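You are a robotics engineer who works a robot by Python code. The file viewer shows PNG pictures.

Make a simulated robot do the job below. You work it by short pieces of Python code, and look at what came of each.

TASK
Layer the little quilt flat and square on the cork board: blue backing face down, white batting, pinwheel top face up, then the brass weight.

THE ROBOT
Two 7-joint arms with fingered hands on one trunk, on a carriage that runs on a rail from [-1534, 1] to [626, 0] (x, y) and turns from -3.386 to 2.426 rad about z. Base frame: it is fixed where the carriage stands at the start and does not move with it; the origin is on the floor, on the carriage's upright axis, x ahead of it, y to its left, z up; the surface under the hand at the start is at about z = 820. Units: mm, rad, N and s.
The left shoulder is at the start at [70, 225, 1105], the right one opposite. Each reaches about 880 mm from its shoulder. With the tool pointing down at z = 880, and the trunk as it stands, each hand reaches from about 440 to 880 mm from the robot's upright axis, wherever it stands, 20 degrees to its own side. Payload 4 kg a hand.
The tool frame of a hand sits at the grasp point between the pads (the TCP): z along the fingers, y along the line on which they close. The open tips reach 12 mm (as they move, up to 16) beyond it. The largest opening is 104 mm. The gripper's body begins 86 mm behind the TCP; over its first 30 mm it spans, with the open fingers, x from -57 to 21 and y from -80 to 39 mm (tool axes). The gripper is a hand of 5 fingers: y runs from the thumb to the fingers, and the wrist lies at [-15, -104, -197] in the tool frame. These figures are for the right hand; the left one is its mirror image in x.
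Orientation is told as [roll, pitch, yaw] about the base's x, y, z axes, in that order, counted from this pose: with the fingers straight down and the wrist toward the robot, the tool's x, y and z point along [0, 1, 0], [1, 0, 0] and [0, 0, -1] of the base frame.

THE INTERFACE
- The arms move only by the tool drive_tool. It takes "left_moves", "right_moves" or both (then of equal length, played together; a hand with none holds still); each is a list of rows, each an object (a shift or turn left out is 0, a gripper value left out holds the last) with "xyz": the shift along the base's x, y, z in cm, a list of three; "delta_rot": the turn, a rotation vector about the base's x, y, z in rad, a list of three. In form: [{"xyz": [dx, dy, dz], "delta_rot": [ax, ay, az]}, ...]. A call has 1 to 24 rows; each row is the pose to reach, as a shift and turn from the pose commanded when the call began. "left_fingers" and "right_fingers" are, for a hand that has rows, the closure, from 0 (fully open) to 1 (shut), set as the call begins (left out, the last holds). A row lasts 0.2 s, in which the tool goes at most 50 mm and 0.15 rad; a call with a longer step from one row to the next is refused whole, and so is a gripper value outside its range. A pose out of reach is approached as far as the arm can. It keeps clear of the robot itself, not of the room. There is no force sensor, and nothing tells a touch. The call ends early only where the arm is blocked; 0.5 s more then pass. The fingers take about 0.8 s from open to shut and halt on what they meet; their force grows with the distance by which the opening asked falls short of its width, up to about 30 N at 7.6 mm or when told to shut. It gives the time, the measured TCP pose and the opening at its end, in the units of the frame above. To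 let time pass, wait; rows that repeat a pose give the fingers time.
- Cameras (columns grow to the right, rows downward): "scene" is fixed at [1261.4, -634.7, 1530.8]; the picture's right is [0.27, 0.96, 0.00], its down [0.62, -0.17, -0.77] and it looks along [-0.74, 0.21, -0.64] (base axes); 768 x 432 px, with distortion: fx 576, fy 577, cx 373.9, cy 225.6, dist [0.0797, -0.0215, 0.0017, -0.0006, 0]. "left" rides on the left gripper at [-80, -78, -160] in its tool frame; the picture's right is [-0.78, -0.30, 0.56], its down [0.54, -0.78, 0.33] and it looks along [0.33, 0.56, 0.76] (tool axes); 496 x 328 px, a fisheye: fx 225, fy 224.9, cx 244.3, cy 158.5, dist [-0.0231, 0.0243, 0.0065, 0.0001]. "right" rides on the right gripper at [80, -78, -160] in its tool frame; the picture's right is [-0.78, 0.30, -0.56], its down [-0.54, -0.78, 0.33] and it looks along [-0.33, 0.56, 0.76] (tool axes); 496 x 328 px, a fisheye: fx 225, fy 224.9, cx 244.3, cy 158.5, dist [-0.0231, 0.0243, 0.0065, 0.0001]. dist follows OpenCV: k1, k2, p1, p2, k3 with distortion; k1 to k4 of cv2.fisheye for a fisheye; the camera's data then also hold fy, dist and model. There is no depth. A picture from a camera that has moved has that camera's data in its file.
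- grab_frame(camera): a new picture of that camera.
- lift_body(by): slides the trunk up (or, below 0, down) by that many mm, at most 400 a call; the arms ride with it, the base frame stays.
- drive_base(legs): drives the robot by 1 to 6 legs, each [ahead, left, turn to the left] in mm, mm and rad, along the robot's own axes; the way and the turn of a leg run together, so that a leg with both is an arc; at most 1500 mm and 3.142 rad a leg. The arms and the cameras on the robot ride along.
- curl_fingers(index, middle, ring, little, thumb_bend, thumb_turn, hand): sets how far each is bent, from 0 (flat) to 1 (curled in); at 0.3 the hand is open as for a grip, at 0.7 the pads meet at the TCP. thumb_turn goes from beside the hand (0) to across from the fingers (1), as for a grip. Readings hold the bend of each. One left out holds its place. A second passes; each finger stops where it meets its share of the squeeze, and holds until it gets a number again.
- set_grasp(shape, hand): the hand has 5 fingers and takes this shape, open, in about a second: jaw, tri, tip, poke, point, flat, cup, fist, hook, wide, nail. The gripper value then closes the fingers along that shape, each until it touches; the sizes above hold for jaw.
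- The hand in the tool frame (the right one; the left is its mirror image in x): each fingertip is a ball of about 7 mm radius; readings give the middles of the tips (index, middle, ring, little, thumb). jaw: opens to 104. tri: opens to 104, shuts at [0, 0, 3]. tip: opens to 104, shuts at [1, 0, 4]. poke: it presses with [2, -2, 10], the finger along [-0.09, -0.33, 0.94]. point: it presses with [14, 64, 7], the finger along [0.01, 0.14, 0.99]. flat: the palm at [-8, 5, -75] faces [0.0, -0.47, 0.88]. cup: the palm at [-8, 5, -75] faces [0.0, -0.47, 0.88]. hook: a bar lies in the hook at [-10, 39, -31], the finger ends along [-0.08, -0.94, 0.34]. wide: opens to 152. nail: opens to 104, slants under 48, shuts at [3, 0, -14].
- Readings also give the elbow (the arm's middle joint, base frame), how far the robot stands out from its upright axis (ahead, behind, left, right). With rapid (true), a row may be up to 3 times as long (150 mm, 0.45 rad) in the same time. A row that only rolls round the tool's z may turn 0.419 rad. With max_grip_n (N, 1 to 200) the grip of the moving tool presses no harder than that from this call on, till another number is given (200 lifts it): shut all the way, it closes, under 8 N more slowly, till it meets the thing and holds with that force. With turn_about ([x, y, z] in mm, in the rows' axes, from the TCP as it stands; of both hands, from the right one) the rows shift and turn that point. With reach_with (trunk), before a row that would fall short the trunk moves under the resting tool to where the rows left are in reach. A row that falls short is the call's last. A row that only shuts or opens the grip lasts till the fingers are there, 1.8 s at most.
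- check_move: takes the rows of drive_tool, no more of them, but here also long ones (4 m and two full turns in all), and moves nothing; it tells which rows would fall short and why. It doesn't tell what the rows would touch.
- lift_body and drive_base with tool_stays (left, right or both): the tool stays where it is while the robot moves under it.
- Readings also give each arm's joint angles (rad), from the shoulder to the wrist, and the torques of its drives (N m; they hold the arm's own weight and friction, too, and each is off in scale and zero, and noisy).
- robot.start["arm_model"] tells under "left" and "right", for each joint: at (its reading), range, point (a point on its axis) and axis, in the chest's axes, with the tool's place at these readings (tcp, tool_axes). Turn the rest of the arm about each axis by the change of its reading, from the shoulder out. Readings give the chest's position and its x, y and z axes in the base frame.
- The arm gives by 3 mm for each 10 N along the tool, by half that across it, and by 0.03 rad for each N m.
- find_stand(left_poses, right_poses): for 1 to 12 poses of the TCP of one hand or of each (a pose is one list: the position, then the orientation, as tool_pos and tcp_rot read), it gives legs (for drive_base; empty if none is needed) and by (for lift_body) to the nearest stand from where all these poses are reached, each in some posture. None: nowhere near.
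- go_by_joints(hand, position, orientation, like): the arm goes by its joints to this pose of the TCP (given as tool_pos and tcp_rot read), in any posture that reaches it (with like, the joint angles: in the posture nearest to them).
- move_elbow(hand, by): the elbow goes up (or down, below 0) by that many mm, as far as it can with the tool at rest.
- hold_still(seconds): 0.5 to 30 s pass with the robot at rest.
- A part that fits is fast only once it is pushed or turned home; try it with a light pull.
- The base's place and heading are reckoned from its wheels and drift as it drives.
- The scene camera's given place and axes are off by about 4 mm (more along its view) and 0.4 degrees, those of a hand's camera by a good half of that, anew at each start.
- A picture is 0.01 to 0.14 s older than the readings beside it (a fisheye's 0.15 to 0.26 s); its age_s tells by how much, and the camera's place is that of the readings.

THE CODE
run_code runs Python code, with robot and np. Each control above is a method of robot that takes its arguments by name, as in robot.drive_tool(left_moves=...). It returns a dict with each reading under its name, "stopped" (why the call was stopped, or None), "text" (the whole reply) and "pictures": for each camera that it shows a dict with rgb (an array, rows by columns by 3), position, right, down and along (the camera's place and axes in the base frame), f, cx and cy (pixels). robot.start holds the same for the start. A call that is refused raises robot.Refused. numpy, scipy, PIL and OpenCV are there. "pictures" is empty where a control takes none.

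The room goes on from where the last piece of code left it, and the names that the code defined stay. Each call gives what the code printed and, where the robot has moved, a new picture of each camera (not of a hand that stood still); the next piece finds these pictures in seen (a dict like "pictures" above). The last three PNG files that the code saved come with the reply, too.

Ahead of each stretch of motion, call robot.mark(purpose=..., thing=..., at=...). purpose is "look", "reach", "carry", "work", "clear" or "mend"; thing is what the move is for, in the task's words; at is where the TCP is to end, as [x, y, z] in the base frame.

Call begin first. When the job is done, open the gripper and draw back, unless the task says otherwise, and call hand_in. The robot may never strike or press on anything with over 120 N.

Request:
begin()

```text
The code runs in /workdir/runs/start0.
clock: 0.0
left_tool_pos: [563.3, -24.4, 1151.8]
left_tcp_rot: [-0.002, 0.0, 0.001]
left_gripper_width: 103.6
left_shape: jaw
left_bend: [0.3, 0.3, 0.3, 0.3, 0.3, 0.97]
left_fingertips: [[-6.0, 58.0, 3.6], [10.8, 59.8, 3.7], [27.8, 60.0, 0.1], [43.2, 57.3, -18.3], [0.6, -59.2, 2.4]]
left_joint angles: [1.695, 0.098, -0.955, 1.471, 0.939, -1.993, 1.068]
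left_joint torques: [17.49, -1.36, 7.08, 1.53, -0.75, 0.39, -0.19]
left_elbow: [406.1, 240.0, 1159.8]
right_tool_pos: [375.7, -481.8, 1096.4]
right_tcp_rot: [0.001, 0.0, -0.001]
right_gripper_width: 103.6
right_shape: jaw
right_bend: [0.3, 0.3, 0.3, 0.3, 0.3, 0.97]
right_fingertips: [[6.3, 58.2, 2.5], [-11.1, 58.7, 4.4], [-27.8, 58.8, -0.5], [-43.3, 57.3, -19.1], [-0.5, -59.3, 2.1]]
right_joint angles: [-0.047, 1.347, 0.923, 2.014, 1.504, -1.84, 0.271]
right_joint torques: [4.13, 15.86, 5.63, 0.23, -0.22, 0.74, -0.02]
right_elbow: [80.5, -558.7, 1046.2]
trunk travel left (down, up): [-600.0, 340.0]
robot x, y, heading: [-2.2, -2.3, -0.003]
stands out: [847.0, 1754.0, 314.0, 624.0]
chest position: [-0.5, 0.2, 1104.6]
chest axes: [[1.0, 0.0, 0.0], [0.0, 1.0, 0.0], [0.0, 0.0, 1.0]]
at 0 s; pictures: scene, right, left
```

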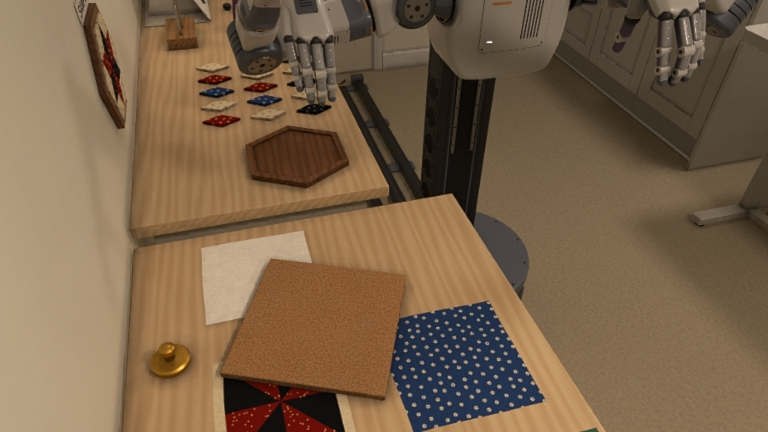

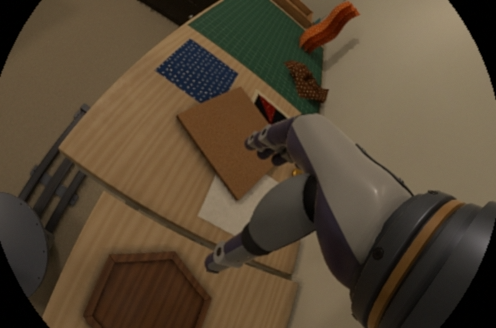

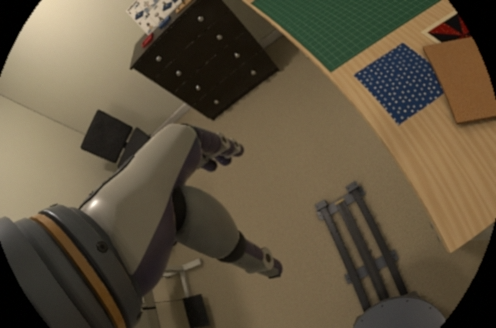

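```python
import cv2, json
from PIL import Image
S=robot.start
print(S.keys())
for k,v in S['pictures'].items():
    print(k,{a:(b if a!='rgb' else b.shape) for a,b in v.items()})
print(S['arm_model'])
def save(rgb,name,scale=1,box=None):
    im=Image.fromarray(np.asarray(rgb).astype(np.uint8))
    if box: im=im.crop(box)
    im=im.resize((int(im.width*scale),int(im.height*scale)),Image.LANCZOS)
    im.save(name)
P=S['pictures']
save(P['scene']['rgb'],'s.png',3,(100,170,640,432))
save(P['right']['rgb'],'r.png',3)
save(P['left']['rgb'],'l.png',3)
```

```text
dict_keys(['stopped', 'text', 'clock', 'left_tool_pos', 'left_tcp_rot', 'left_gripper_width', 'left_shape', 'left_bend', 'left_fingertips', 'left_joint angles', 'left_joint torques', 'left_elbow', 'right_tool_pos', 'right_tcp_rot', 'right_gripper_width', 'right_shape', 'right_bend', 'right_fingertips', 'right_joint angles', 'right_joint torques', 'right_elbow', 'trunk travel left (down, up)', 'robot x, y, heading', 'stands out', 'chest position', 'chest axes', 'pictures', 'arm_model'])
scene {'position': array([1261.4, -634.7, 1530.8]), 'right': array([0.2719, 0.9623, 0.    ]), 'down': array([ 0.6181, -0.1747, -0.7665]), 'along': array([-0.7376,  0.2084, -0.6423]), 'f': 576.0, 'cx': 373.9, 'cy': 225.6, 'fy': 577.0, 'dist': array([ 0.0797, -0.0215,  0.0017, -0.0006,  0.    ]), 'model': 'radial', 'age_s': 0.125, 'rgb': (432, 768, 3)}
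right {'position': array([ 297.4, -402.3, 1257.4]), 'right': array([ 0.2969, -0.7762,  0.5562]), 'down': array([-0.7764, -0.5352, -0.3325]), 'along': array([ 0.5559, -0.3331, -0.7617]), 'f': 225.0, 'cx': 244.3, 'cy': 158.5, 'fy': 224.9, 'dist': array([-0.0231,  0.0243,  0.0065,  0.0001]), 'model': 'fisheye', 'age_s': 0.177, 'rgb': (328, 496, 3)}
left {'position': array([ 487. , -104.7, 1312.6]), 'right': array([-0.2954, -0.7768, -0.5561]), 'down': array([-0.7775,  0.5338, -0.3324]), 'along': array([ 0.5551,  0.3343, -0.7616]), 'f': 225.0, 'cx': 244.3, 'cy': 158.5, 'fy': 224.9, 'dist': array([-0.0231,  0.0243,  0.0065,  0.0001]), 'model': 'fisheye', 'age_s': 0.192, 'rgb': (328, 496, 3)}
{'left': {'at': [1.69437, 0.09721, -0.95522, 1.47114, 0.93811, -1.99317, 1.06779], 'range': [[-1.15192, 2.96706], [-0.40143, 2.56563], [-2.56563, 2.56563], [0.03491, 2.51327], [-2.86234, 2.86234], [-2.00713, 2.00713], [-3.00197, 3.00197]], 'point': [[70.0, 155.0, 0.0], [70.0, 225.0, 0.0], [170.7, 234.9, 12.5], [405.9, 241.7, 53.4], [436.4, 163.5, 115.3], [459.4, -10.4, 244.2], [492.5, -10.3, 200.2]], 'axis': [[0.0, -1.0, 0.0], [-0.1233, 0.0, 0.9924], [-0.9877, -0.0971, -0.1228], [0.1563, -0.5747, -0.8033], [-0.1057, 0.7989, -0.5921], [-0.6996, -0.4829, -0.5267], [-0.6013, -0.0004, 0.799]], 'slides': [False, False, False, False, False, False, False], 'tcp': [563.7, -25.3, 46.9], 'tool_axes': [[-0.0011, 1.0, -0.0003], [1.0, 0.0011, -0.0007], [-0.0007, -0.0003, -1.0]]}, 'right': {'at': [-0.04712, 1.34687, 0.92293, 2.01359, 1.50535, -1.83923, 0.27018], 'range': [[-1.15192, 2.96706], [-0.40143, 2.56563], [-2.56563, 2.56563], [0.03491, 2.51327], [-2.86234, 2.86234], [-2.00713, 2.00713], [-3.00197, 3.00197]], 'point': [[70.0, -155.0, 0.0], [70.0, -225.0, 0.0], [68.9, -324.5, -22.6], [79.2, -560.1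, -60.5], [144.1, -552.8, 20.9], [270.8, -496.7, 188.7], [303.9, -496.7, 144.7]], 'axis': [[0.0, -1.0, 0.0], [-0.9989, 0.0, 0.0472], [-0.0105, -0.975, -0.2219], [-0.7687, -0.1341, 0.6254], [0.5823, 0.2577, 0.771], [0.2136, -0.9636, 0.1608], [0.6019, 0.0002, -0.7986]], 'slides': [False, False, False, False, False, False, False], 'tcp': [375.3, -481.7, -8.6], 'tool_axes': [[-0.0005, 1.0, -0.0001], [1.0, 0.0005, 0.0001], [0.0001, -0.0001, -1.0]]}}
at 0 s; pictures: s.png, r.png, l.png
```

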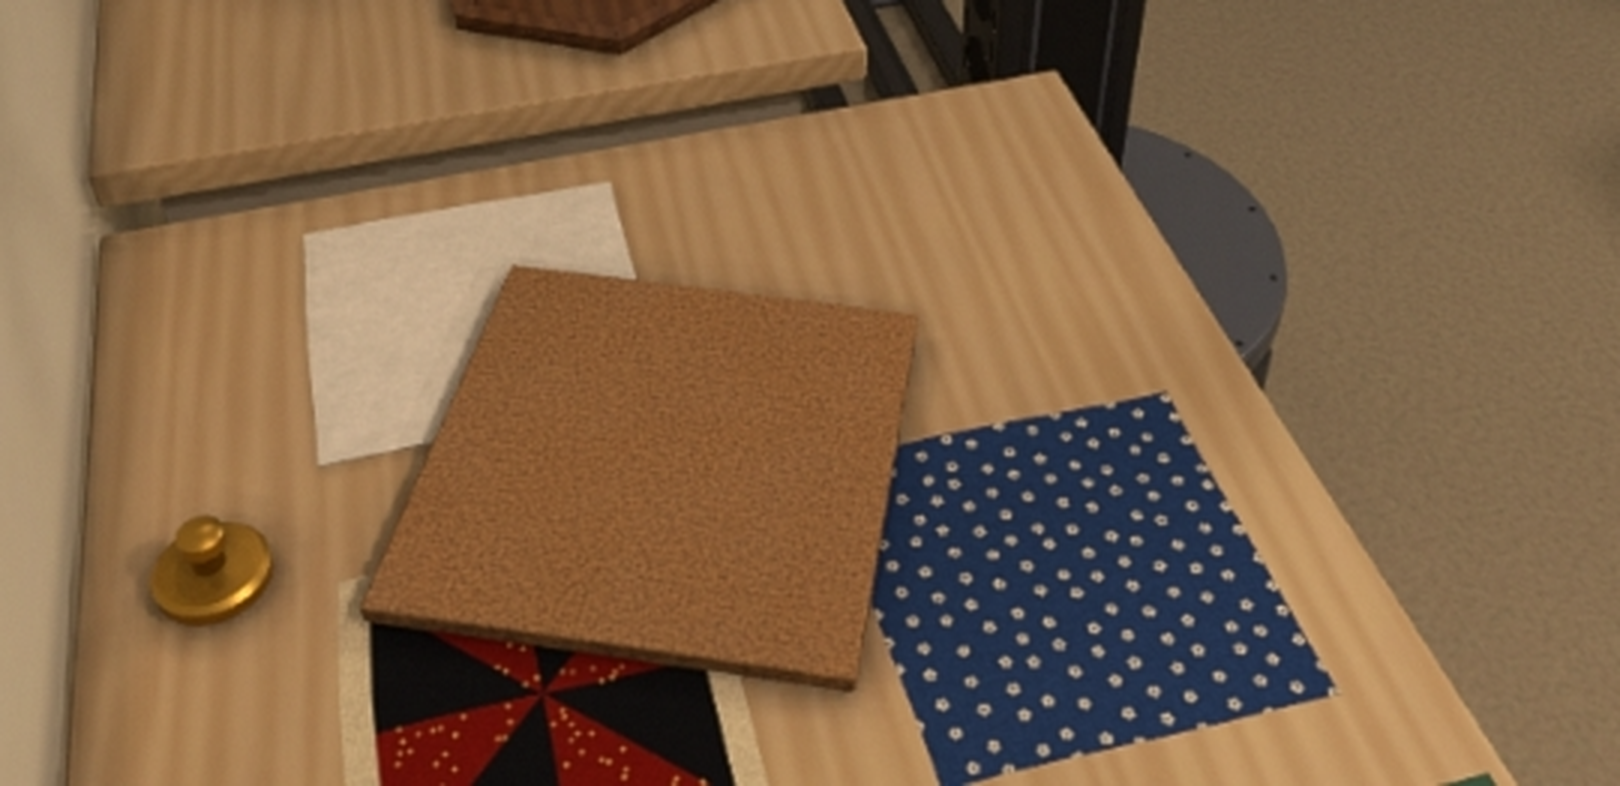

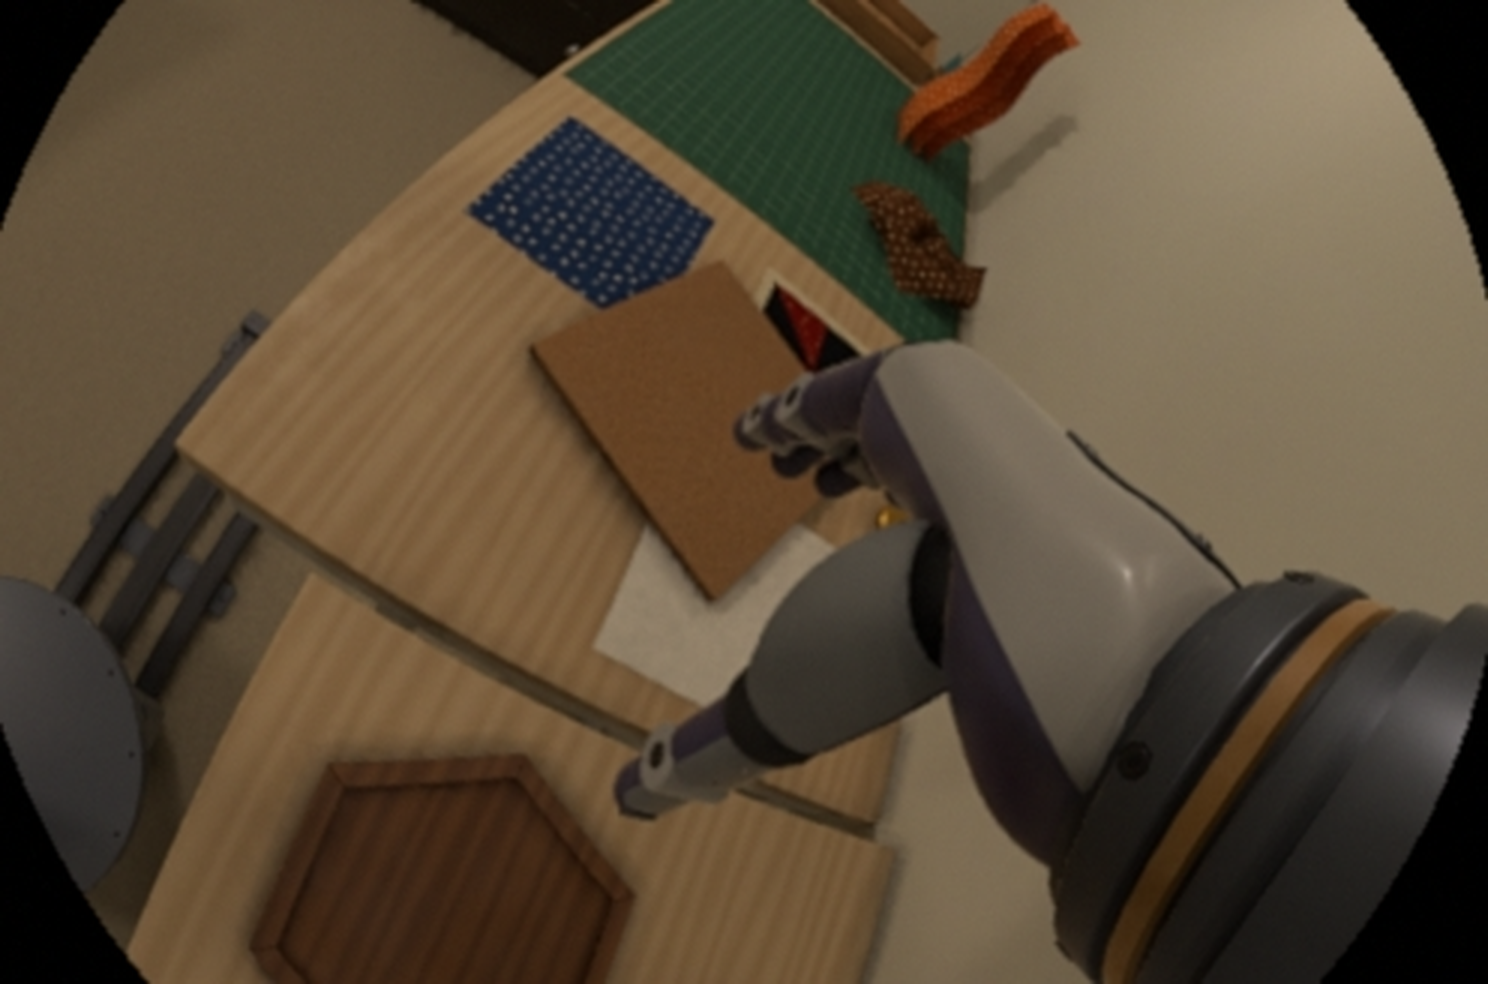

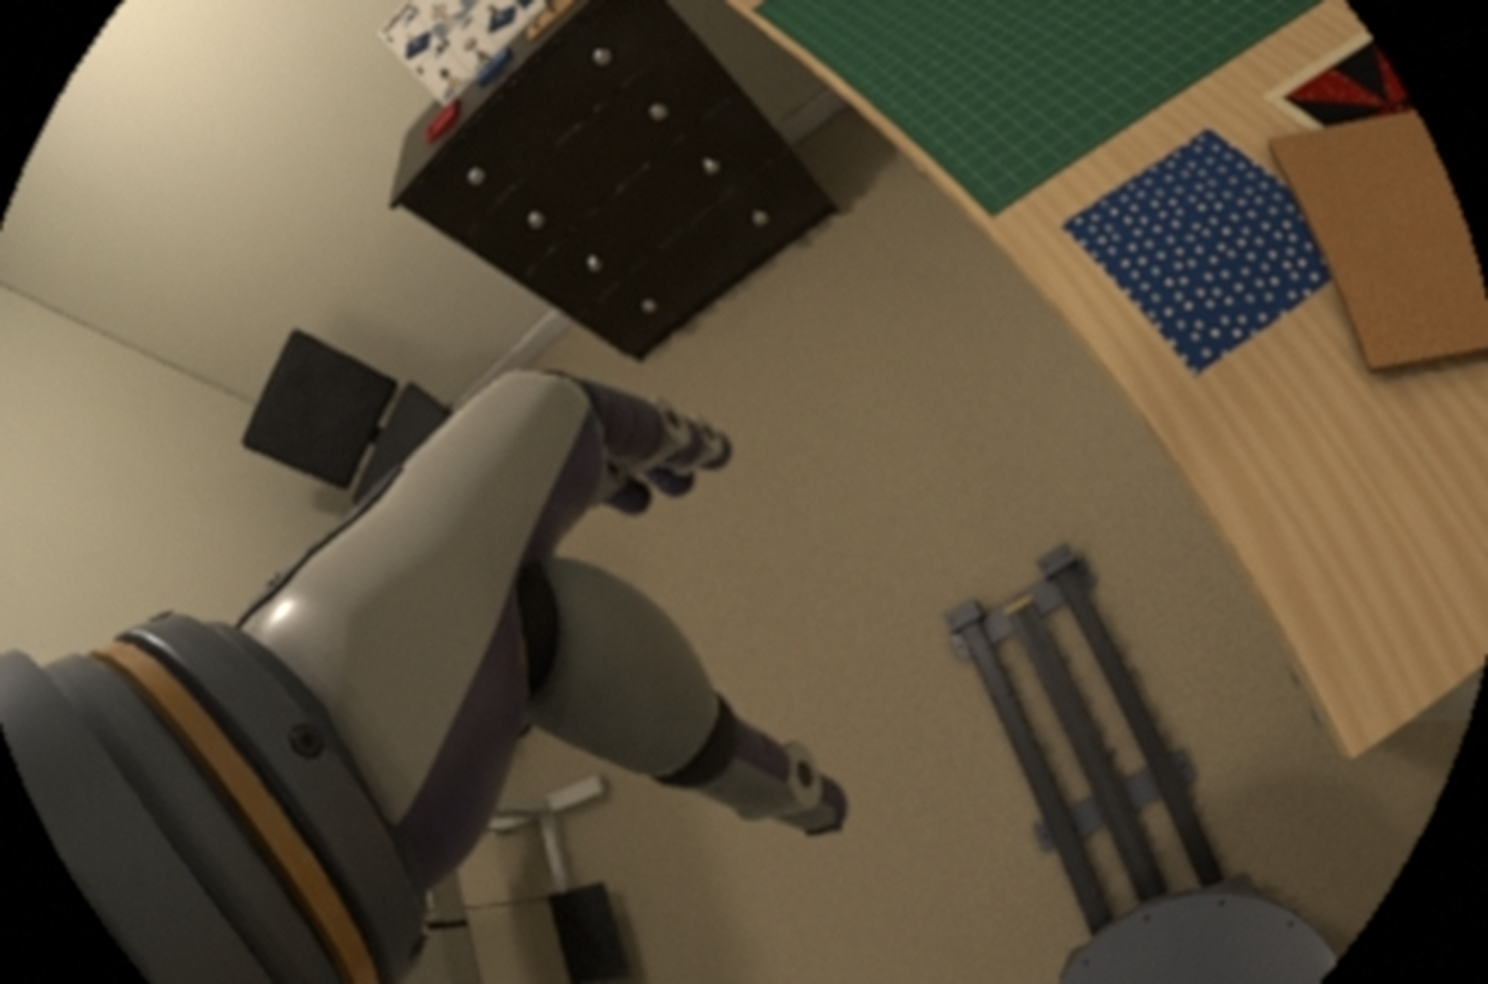

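```python
def ray(c,u,v):
    K=np.array([[c['f'],0,c['cx']],[0,c.get('fy',c['f']),c['cy']],[0,0,1.]])
    p=np.array([[[u,v]]],float)
    if c['model']=='fisheye':
        n=cv2.fisheye.undistortPoints(p,K,np.array(c['dist'],float))[0,0]
    else:
        n=cv2.undistortPoints(p,K,np.array(c['dist'],float))[0,0]
    d=n[0]*np.array(c['right'])+n[1]*np.array(c['down'])+np.array(c['along'])
    return np.array(c['position'],float),d/np.linalg.norm(d)
def onz(c,u,v,z):
    o,d=ray(c,u,v); return o+d*(z-o[2])/d[2]
def proj(c,X):
    X=np.atleast_2d(np.array(X,float))-np.array(c['position'])
    x=X@np.array(c['right']);y=X@np.array(c['down']);z=X@np.array(c['along'])
    D=c['dist']
    if c['model']=='fisheye':
        r=np.hypot(x,y);th=np.arctan2(r,z)
        td=th*(1+D[0]*th**2+D[1]*th**4+D[2]*th**6+D[3]*th**8)
        a=x/np.maximum(r,1e-9)*td;b=y/np.maximum(r,1e-9)*td
    else:
        x=x/z;y=y/z;r2=x*x+y*y
        k=1+D[0]*r2+D[1]*r2**2+D[4]*r2**3
        a=x*k+2*D[2]*x*y+D[3]*(r2+2*x*x);b=y*k+D[2]*(r2+2*y*y)+2*D[3]*x*y
    return np.stack([c['f']*a+c['cx'],c.get('fy',c['f'])*b+c['cy']],-1)
def tri(*obs):
    A=np.zeros((3,3));b=np.zeros(3);rs=[]
    for c,u,v in obs:
        o,d=ray(c,u,v);M=np.eye(3)-np.outer(d,d);A+=M;b+=M@o;rs.append((o,M))
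    X=np.linalg.solve(A,b)
    return X.round(1),[round(float(np.linalg.norm(M@(X-o))),1) for o,M in rs]
np.set_printoptions(suppress=True,precision=3,linewidth=160)
sc,rc,lc=P['scene'],P['right'],P['left']
s=lambda x,y:(sc,100+(x+.5)/3-.5,170+(y+.5)/3-.5)
r=lambda x,y:(rc,(x+.5)/3-.5,(y+.5)/3-.5)
l=lambda x,y:(lc,(x+.5)/3-.5,(y+.5)/3-.5)
print('board A',tri(s(918,317),r(531,346),l(1372,367)))
print('board B',tri(s(855,680),r(722,261),l(1271,139)))
print('board C',tri(s(514,266),r(714,596)))
print('blue 1',tri(s(1167,392),r(467,211),l(1198,376)))
print('blue 2',tri(s(1338,694),r(572,117),l(1062,227)))
print('blue 3',tri((sc,413,432),r(715,220),l(1208,128)))
print('white',tri(s(611,183),r(594,648)))
print('white',tri(s(319,465),r(802,524)))
print('table',tri(s(1057,71),r(178,441),l(1354,757)))
print('table2',tri(s(101,238),r(872,822)))
print('pin',tri(r(771,268),l(1266,96)))
print('weight',tri(s(200,535),r(888,518)))
```

```text
board A (array([ 598.5, -392.5,  832. ]), [2.2, 1.7, 3.1])
board B (array([ 813.7, -494.6,  831.4]), [3.1, 2.9, 5.1])
board C (array([ 501.9, -606.6,  837.1]), [0.7, 0.7])
blue 1 (array([ 681. , -276.3,  822.1]), [3.2, 3.1, 5.0])
blue 2 (array([ 874. , -277.9,  819.6]), [2.4, 3.1, 4.6])
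blue 3 (array([ 871.1, -469.1,  822. ]), [2.0, 4.4, 4.0])
white (array([ 426.1, -538.7,  823.2]), [1.3, 1.3])
white (array([ 618.7, -702.6,  816.3]), [25.2, 25.2])
table (array([ 388.9, -223.2,  820.9]), [1.9, 2.5, 3.3])
table2 (array([ 391.4, -839.1,  819.7]), [1.9, 1.9])
pin (array([ 853.7, -540.9,  832.5]), [2.4, 2.4])
weight (array([ 665.5, -767.6,  841.7]), [13.9, 13.9])
at 0 s; pictures: none, as the robot has not moved
```

```python
def avg(cam,n=6):
    ims=[]
    for i in range(n):
        o=robot.grab_frame(camera=cam); c=o['pictures'][cam]; ims.append(c['rgb'].astype(float))
    c=dict(c); c['rgb']=np.mean(ims,0); return c
def ortho(c,z,x0=350,x1=950,y0=-880,y1=-180,k=2,grid=True,name=None):
    # picture: up = -x (like scene), right = +y
    ys=y0+(np.arange(int((y1-y0)*k))+.5)/k; xs=x0+(np.arange(int((x1-x0)*k))+.5)/k
    Y,X=np.meshgrid(ys,xs)
    uv=proj(c,np.stack([X.ravel(),Y.ravel(),np.full(X.size,z)],-1)).reshape(X.shape+(2,)).astype(np.float32)
    im=cv2.remap(np.asarray(c['rgb']).astype(np.float32),uv[...,0],uv[...,1],cv2.INTER_CUBIC).clip(0,255).astype(np.uint8)
    im=np.ascontiguousarray(im)
    if grid:
        for x in range(int(np.ceil(x0/50))*50,int(x1),50):
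            cv2.putText(im,str(x),(0,int((x-x0)*k)+4),0,.45,(0,255,255),1)
            for y in range(int(np.ceil(y0/50))*50,int(y1),50):
                cv2.drawMarker(im,(int((y-y0)*k),int((x-x0)*k)),(0,255,255),0,7,1)
        for y in range(int(np.ceil(y0/50))*50,int(y1),50):
            cv2.putText(im,str(y),(int((y-y0)*k)-20,12),0,.45,(0,255,255),1)
    if name: Image.fromarray(im).save(name)
    return im
sc0=avg('scene');rc0=avg('right')
ortho(sc0,821,name='a.png');ortho(rc0,821,name='b.png')
save(sc0['rgb'],'c.png',6,(200,330,440,432))
```

```text
at 0 s; pictures: a.png, b.png, c.png
```

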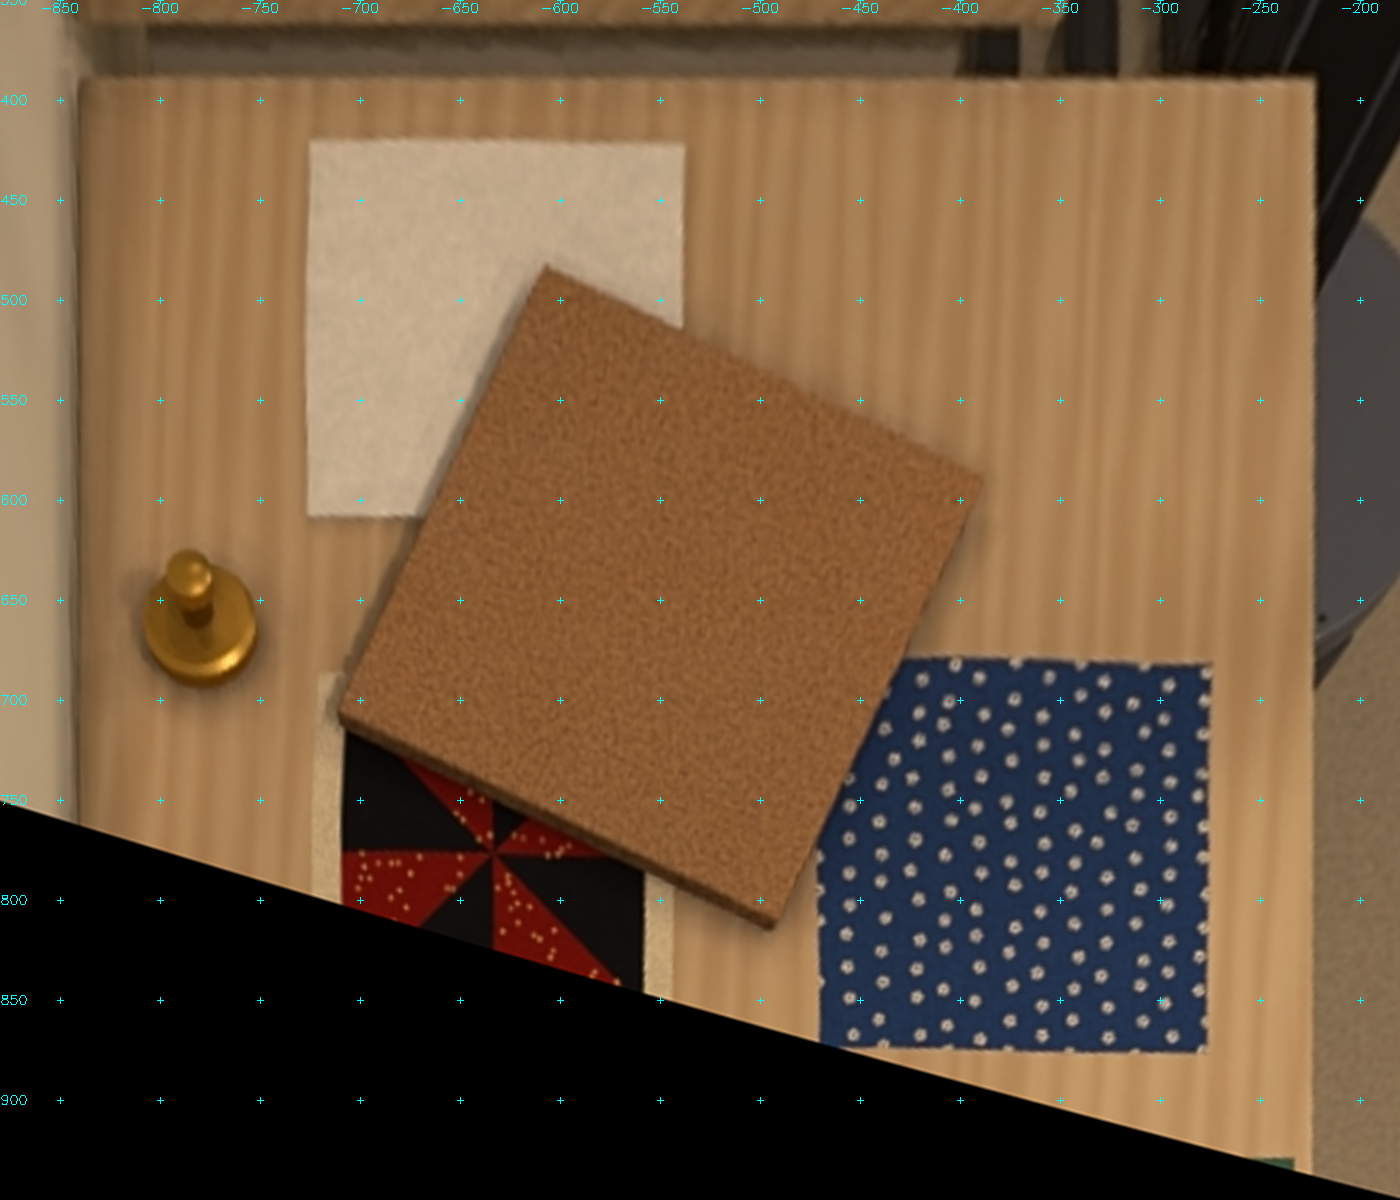

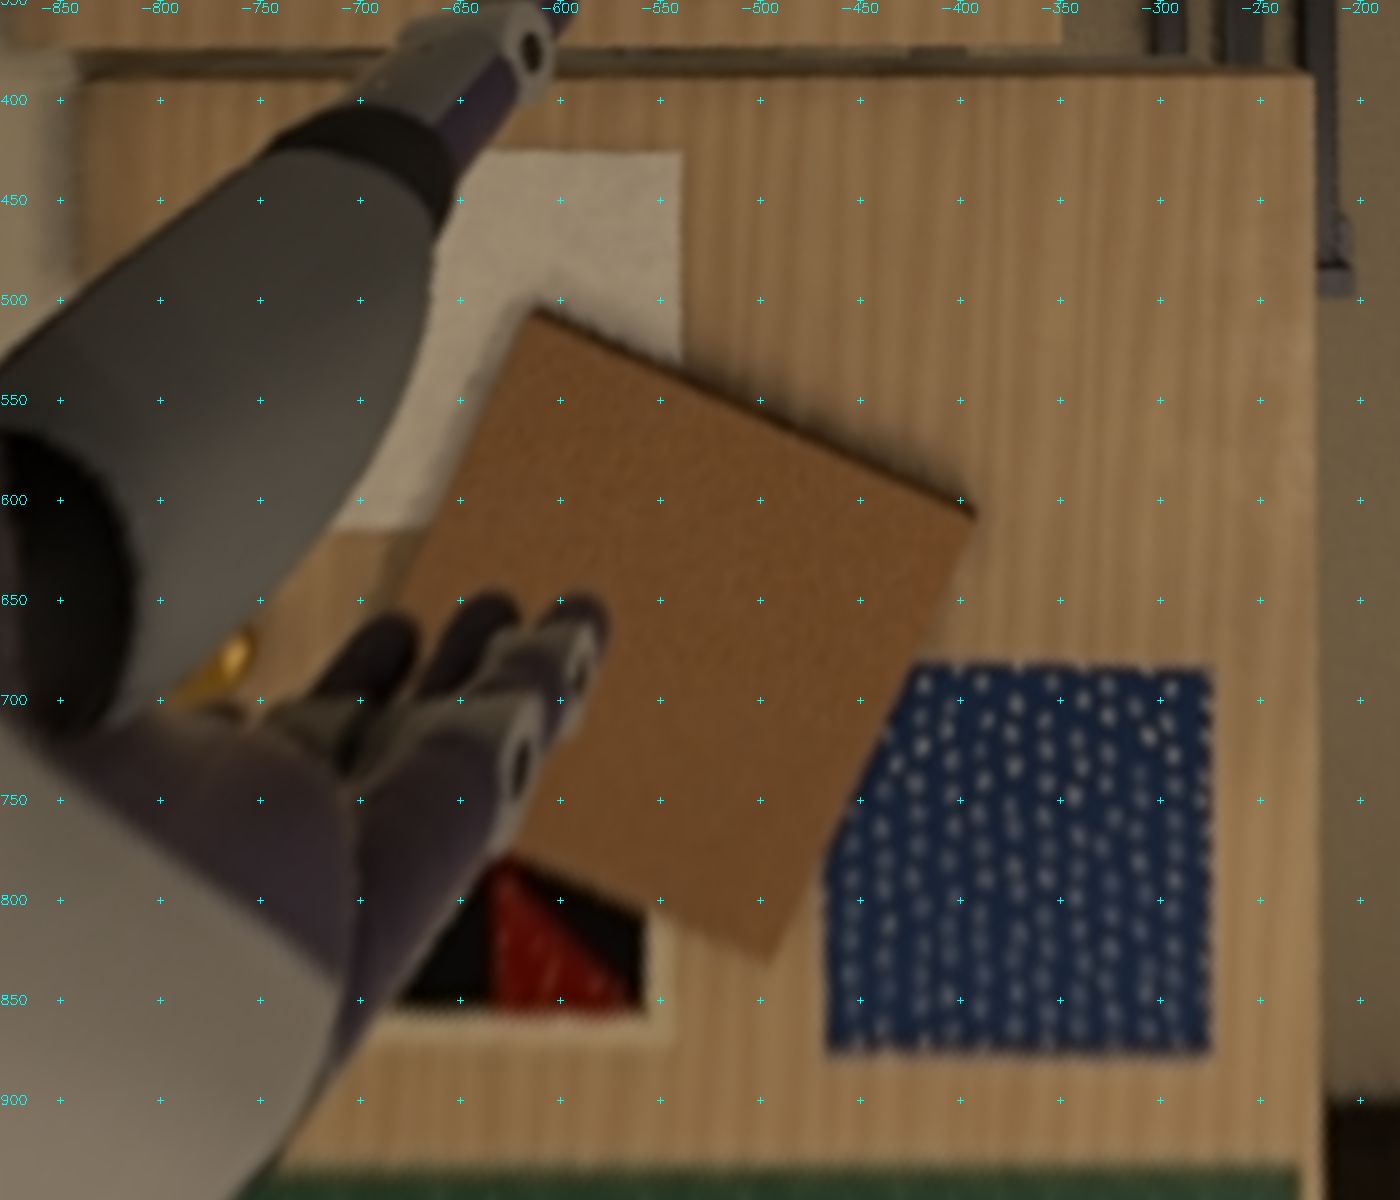

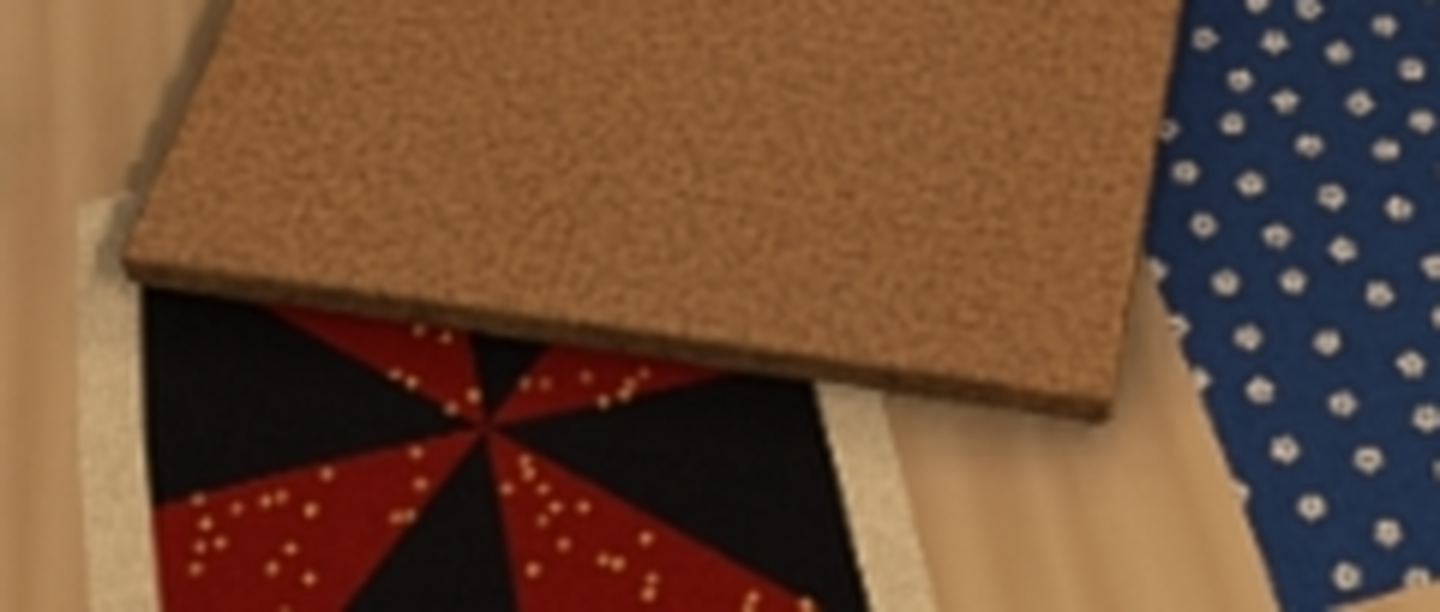

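```python
from scipy.spatial.transform import Rotation as Rot
from scipy.optimize import least_squares
AM=S['arm_model']
R0=np.array([[0,1,0],[1,0,0],[0,0,-1.]]).T
def Rtool(rpy): return Rot.from_euler('xyz',rpy).as_matrix()@R0
def rpy_of(R): return Rot.from_matrix(R@R0.T).as_euler('xyz')
def fk(h,q):
    m=AM[h];R=np.eye(3);t=np.zeros(3);pts=[]
    for i in range(7):
        p=np.array(m['point'][i]);a=np.array(m['axis'][i]);a=a/np.linalg.norm(a)
        pts.append(R@p+t)
        Ri=Rot.from_rotvec(a*(q[i]-m['at'][i])).as_matrix()
        t=R@(p-Ri@p)+t;R=R@Ri
    return R@np.array(m['tcp'])+t,R@np.array(m['tool_axes']).T,np.array(pts)
def ik(h,pos,R,stand,q0=None):
    x,hd,z=stand;Rc=Rot.from_euler('z',hd).as_matrix();c=np.array([x,0,z])
    p=Rc.T@(np.array(pos)-c);Rr=Rc.T@R
    rg=np.array(AM[h]['range']);
    if q0 is None:q0=np.array([0.3,0.7,0.3,1.6,1.0,-1.2,0.5])
    def f(q):
        a,b,_=fk(h,q);return np.r_[(a-p),200*Rot.from_matrix(b@Rr.T).as_rotvec(),1.0*(q-q0)]
    s_=least_squares(f,np.clip(q0,rg[:,0]+.06,rg[:,1]-.06),bounds=(rg[:,0]+.05,rg[:,1]-.05),max_nfev=60)
    a,b,pts=fk(h,s_.x)
    return s_.x,np.linalg.norm(s_.fun[:6]),pts@Rc.T+c
D=np.radians
def test(stand,L):
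    print('stand',stand)
    for nm,h,p,yaw in L:
        q,e,pts=ik(h,p,Rtool([0,0,D(yaw)]),stand)
        print('  %-10s %-5s err %.1f'%(nm,h,e),q.round(2),'elbow',pts[3].round(),'wrist',pts[5].round())
L=[('lift','left',(773,-606,835),-115),('lift','right',(537,-494,835),-115),
('place','left',(660,-405,835),-90),('place','right',(400,-405,835),-90),
('blue','left',(858,-455,835),-115),('blue','right',(698,-455,835),-65),
('lay','left',(610,-325,845),-115),('lay','right',(450,-325,845),-65),
('layhi','left',(610,-500,1040),-115),('layhi','right',(450,-500,1040),-65),
('white','left',(592,-553,835),-115),('white','right',(437,-553,835),-65),
('pin','left',(853,-558,835),-115),('pin','right',(702,-558,835),-65),
('weight','left',(665,-780,855),-110),('weight','left',(530,-405,870),-110)]
test((600,D(-90),1250),L)
for nm in ['lift']:
    print(robot.find_stand(left_poses=[list(p)+[0,0,D(y)] for n,h,p,y in L if h=='left'],right_poses=[list(p)+[0,0,D(y)] for n,h,p,y in L if h=='right'])['text'])
save(sc0['rgb'],'a.png',3,(200,0,768,260))
```

```text
stand (600, np.float64(-1.5707963267948966), 1250)
  lift       left  err 0.0 [ 0.46  0.4  -0.45  1.56  0.56 -1.16 -0.02] elbow [ 950. -226.  974.] wrist [ 831. -518. 1032.]
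  lift       right err 0.0 [ 0.27  0.09 -0.72  1.83 -0.34 -1.69  1.07] elbow [ 356. -176.  927.] wrist [ 568. -393. 1032.]
  place      left  err 0.0 [ 0.03  0.24 -0.72  2.15 -0.24 -1.53  0.73] elbow [892. -95. 917.] wrist [ 675. -301. 1032.]
  place      right err 0.0 [-0.16  0.5  -0.34  2.26  0.07 -1.35  0.58] elbow [218. -40. 949.] wrist [ 385. -301. 1032.]
  blue       left  err 0.0 [-0.04  0.74 -0.23  2.04  0.68 -1.09  0.05] elbow [1050.  -78.  995.] wrist [ 916. -367. 1032.]
  blue       right err 0.0 [ 0.32 -0.   -0.89  1.75 -0.05 -1.38  0.5 ] elbow [ 392. -190.  932.] wrist [ 640. -367. 1032.]
  lay        left  err 0.0 [-0.06  0.29 -0.86  2.29 -0.15 -1.45  0.47] elbow [908. -63. 920.] wrist [ 668. -237. 1042.]
  lay        right err 0.0 [-0.31  0.62 -0.42  2.43  0.21 -1.22  0.32] elbow [185.  -1. 976.] wrist [ 392. -237. 1042.]
  layhi      left  err 0.0 [ 0.76  0.2  -0.7   2.05  0.47 -1.84  0.53] elbow [ 879. -313. 1017.] wrist [ 668. -412. 1237.]
  layhi      right err 0.0 [ 0.64  0.54 -0.44  2.18  0.74 -1.75  0.38] elbow [ 207. -261. 1023.] wrist [ 392. -412. 1237.]
  white      left  err 0.0 [ 0.45  0.12 -0.69  1.62  0.2  -1.27  0.3 ] elbow [ 853. -230.  951.] wrist [ 650. -465. 1032.]
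  white      right err 0.0 [ 0.33  0.45 -0.46  1.76  0.51 -1.2   0.08] elbow [ 234. -187.  963.] wrist [ 379. -465. 1032.]
  pin        left  err 0.0 [ 0.29  0.59 -0.33  1.71  0.71 -1.13 -0.09] elbow [1010. -169.  982.] wrist [ 911. -470. 1032.]
  pin        right err 0.0 [ 0.53 -0.09 -0.78  1.41  0.08 -1.24  0.4 ] elbow [ 418. -252.  965.] wrist [ 644. -470. 1032.]
  weight     left  err 0.1 [ 1.11 -0.11 -0.4   0.34  0.41 -0.79 -0.16] elbow [ 781. -380. 1115.] wrist [ 715. -687. 1052.]
  weight     left  err 0.0 [ 0.26  0.06 -0.95  2.   -0.12 -1.58  0.61] elbow [ 829. -170.  924.] wrist [ 580. -312. 1067.]
legs: None
by: None
at 0 s; pictures: scene, a.png
```

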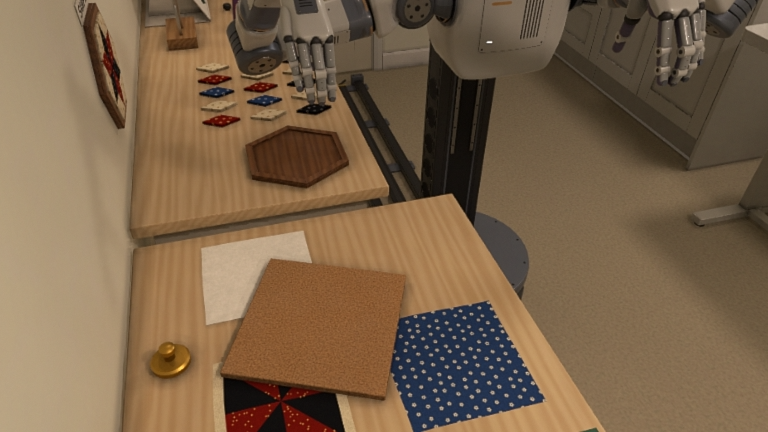

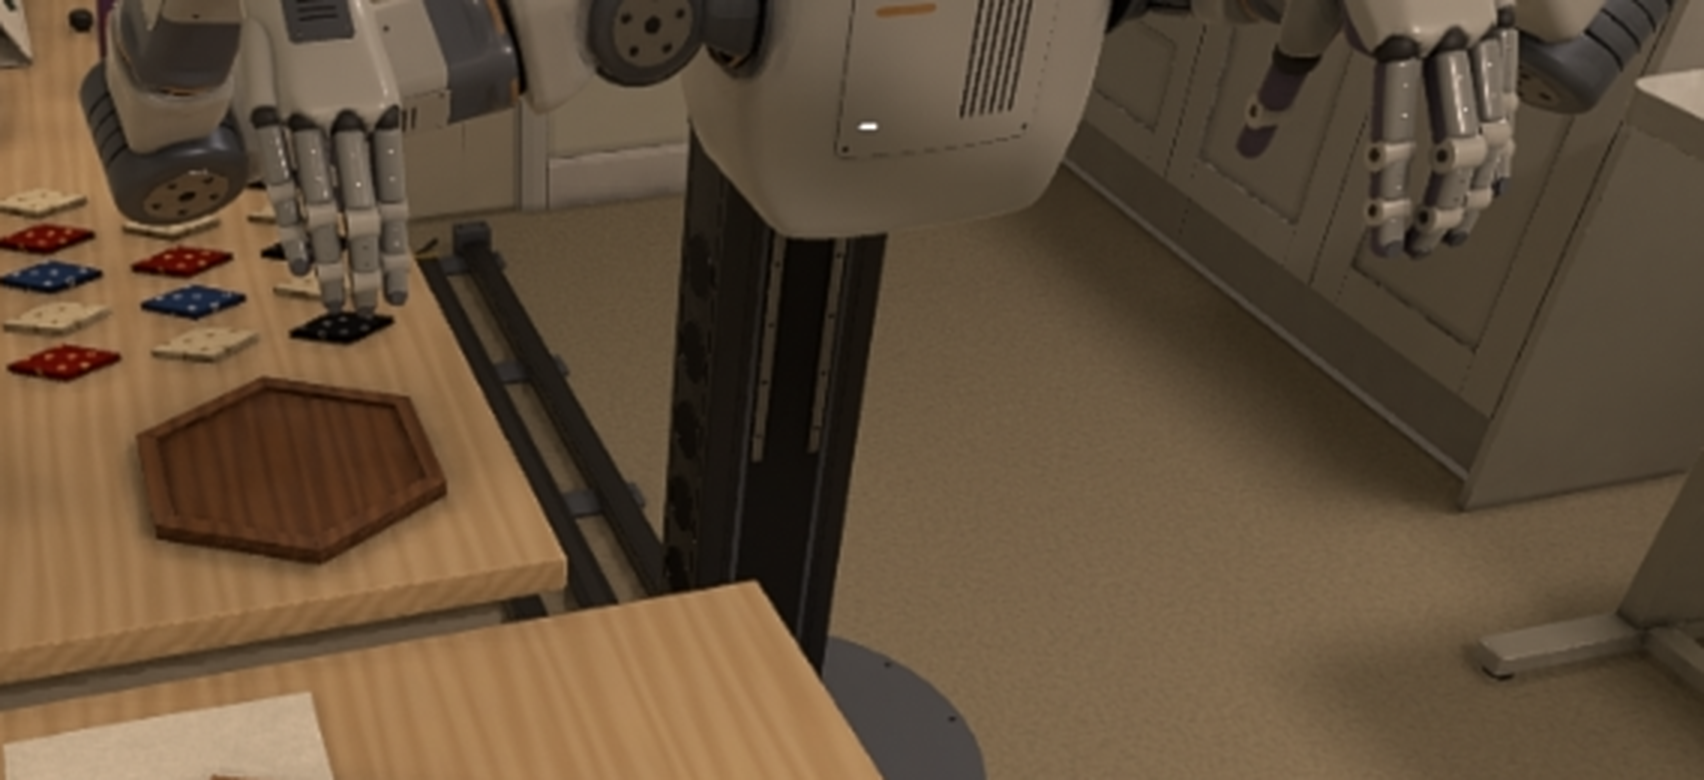

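```python
def fs(L):
    kw={}
    lp=[list(map(float,p))+[0,0,float(D(y))] for n,h,p,y in L if h=='left'];rp=[list(map(float,p))+[0,0,float(D(y))] for n,h,p,y in L if h=='right']
    if lp:kw['left_poses']=lp
    if rp:kw['right_poses']=rp
    o=robot.find_stand(**kw);return o.get('legs'),o.get('by')
for nm in ['lift','place','blue','lay','layhi','white','pin','weight']:
    print(nm,fs([x for x in L if x[0]==nm]))
print('all but weight',fs([x for x in L if x[0]!='weight']))
print(tri(s(866,45),r(310,574)), tri(s(91,178),r(893,847)))
```

```text
lift ([[375.4, -0.2, 0.0], [0.0, 0.0, -1.571]], 0.0)
place ([[75.4, 0.0, 0.0], [0.0, 0.0, -1.047]], 0.0)
blue ([[375.4, -0.2, 0.0], [0.0, 0.0, -1.047]], 0.0)
lay ([[150.4, -0.1, 0.0], [0.0, 0.0, -0.524]], 0.0)
layhi ([[225.4, -0.1, 0.0], [0.0, 0.0, -1.047]], 0.0)
white ([[300.4, -0.1, 0.0], [0.0, 0.0, -1.047]], 0.0)
pin ([[626.8, -0.3, 0.0], [0.0, 0.0, -1.047]], 0.0)
weight ([[450.0, -0.2, 0.0], [0.0, 0.0, -1.571]], 0.0)
all but weight ([[525.4, -0.2, 0.0], [0.0, 0.0, -1.571]], 100.0)
(array([ 365.6, -352.4,  850.9]), [0.9, 0.9]) (array([ 370.4, -838.8,  850.8]), [0.5, 0.5])
at 0 s; pictures: scene
```

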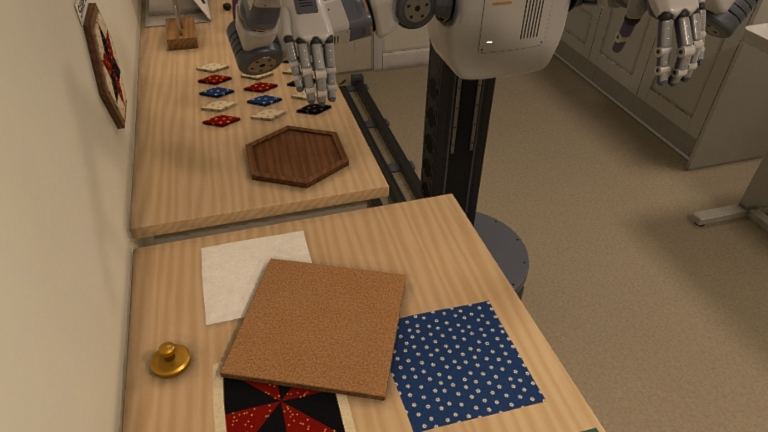

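```python
robot.mark(purpose='reach',thing='cork board',at=[773,-606,835])
o=robot.drive_base(legs=[[602,0,0],[0,0,-1.568]]);print(o['stopped'])
o=robot.lift_body(by=180);print(o['text'])
```

```text
None
clock: 9.8
left_tool_pos: [619.5, -565.4, 1331.4]
left_tcp_rot: [0.0, 0.003, -1.524]
left_gripper_width: 103.6
left_shape: jaw
left_bend: [0.3, 0.3, 0.3, 0.3, 0.3, 0.97]
left_fingertips: [[-6.0, 58.0, 3.6], [10.8, 59.8, 3.7], [27.8, 60.0, 0.1], [43.2, 57.3, -18.3], [0.6, -59.2, 2.4]]
left_joint angles: [1.696, 0.096, -0.953, 1.468, 0.937, -1.995, 1.065]
left_joint torques: [18.11, -1.47, 7.2, 1.26, -0.68, 0.27, -0.23]
left_elbow: [878.2, -396.2, 1336.2]
right_tool_pos: [155.0, -397.9, 1275.8]
right_tcp_rot: [0.001, 0.001, -1.525]
right_gripper_width: 103.6
right_shape: jaw
right_bend: [0.3, 0.3, 0.3, 0.3, 0.3, 0.97]
right_fingertips: [[6.3, 58.2, 2.5], [-11.1, 58.7, 4.4], [-27.8, 58.8, -0.5], [-43.3, 57.3, -19.1], [-0.5, -59.3, 2.1]]
right_joint angles: [-0.042, 1.353, 0.92, 2.011, 1.508, -1.84, 0.272]
right_joint torques: [4.65, 16.36, 6.33, -0.36, -0.16, 0.67, -0.01]
right_elbow: [61.8, -104.3, 1224.2]
trunk travel left (down, up): [-780.0, 160.0]
robot x, y, heading: [618.4, 0.7, -1.523]
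stands out: [640.0, 235.0, 314.0, 2376.0]
chest position: [619.2, -1.5, 1282.5]
chest axes: [[0.0456, -0.999, -0.0003], [0.999, 0.0456, 0.0001], [-0.0001, -0.0003, 1.0]]
at 10 s; pictures: scene, right, left
```

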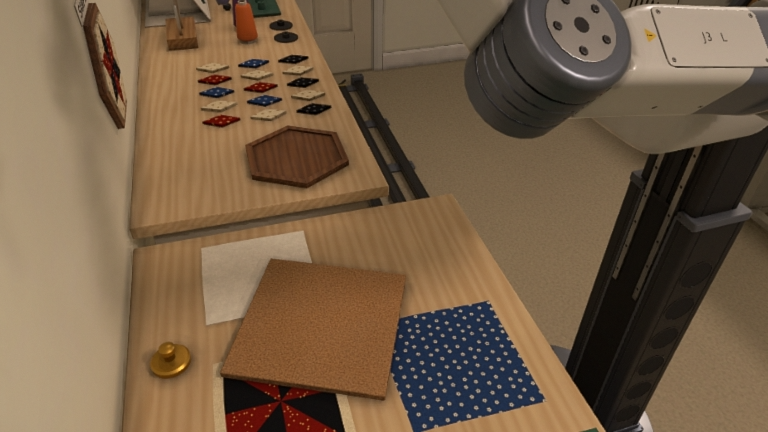

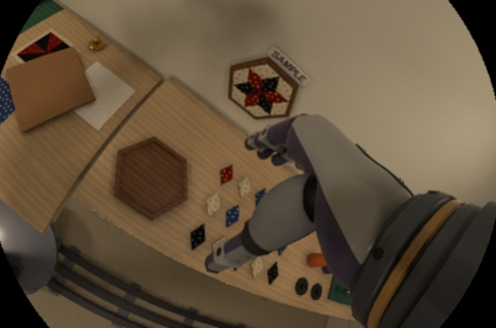

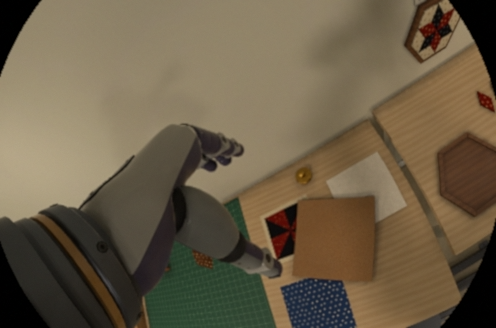

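```python
lc1=avg('left');rc1=avg('right')
ortho(lc1,821,name='a.png');ortho(rc1,821,name='b.png')
```

```text
at 10 s; pictures: a.png, b.png
```

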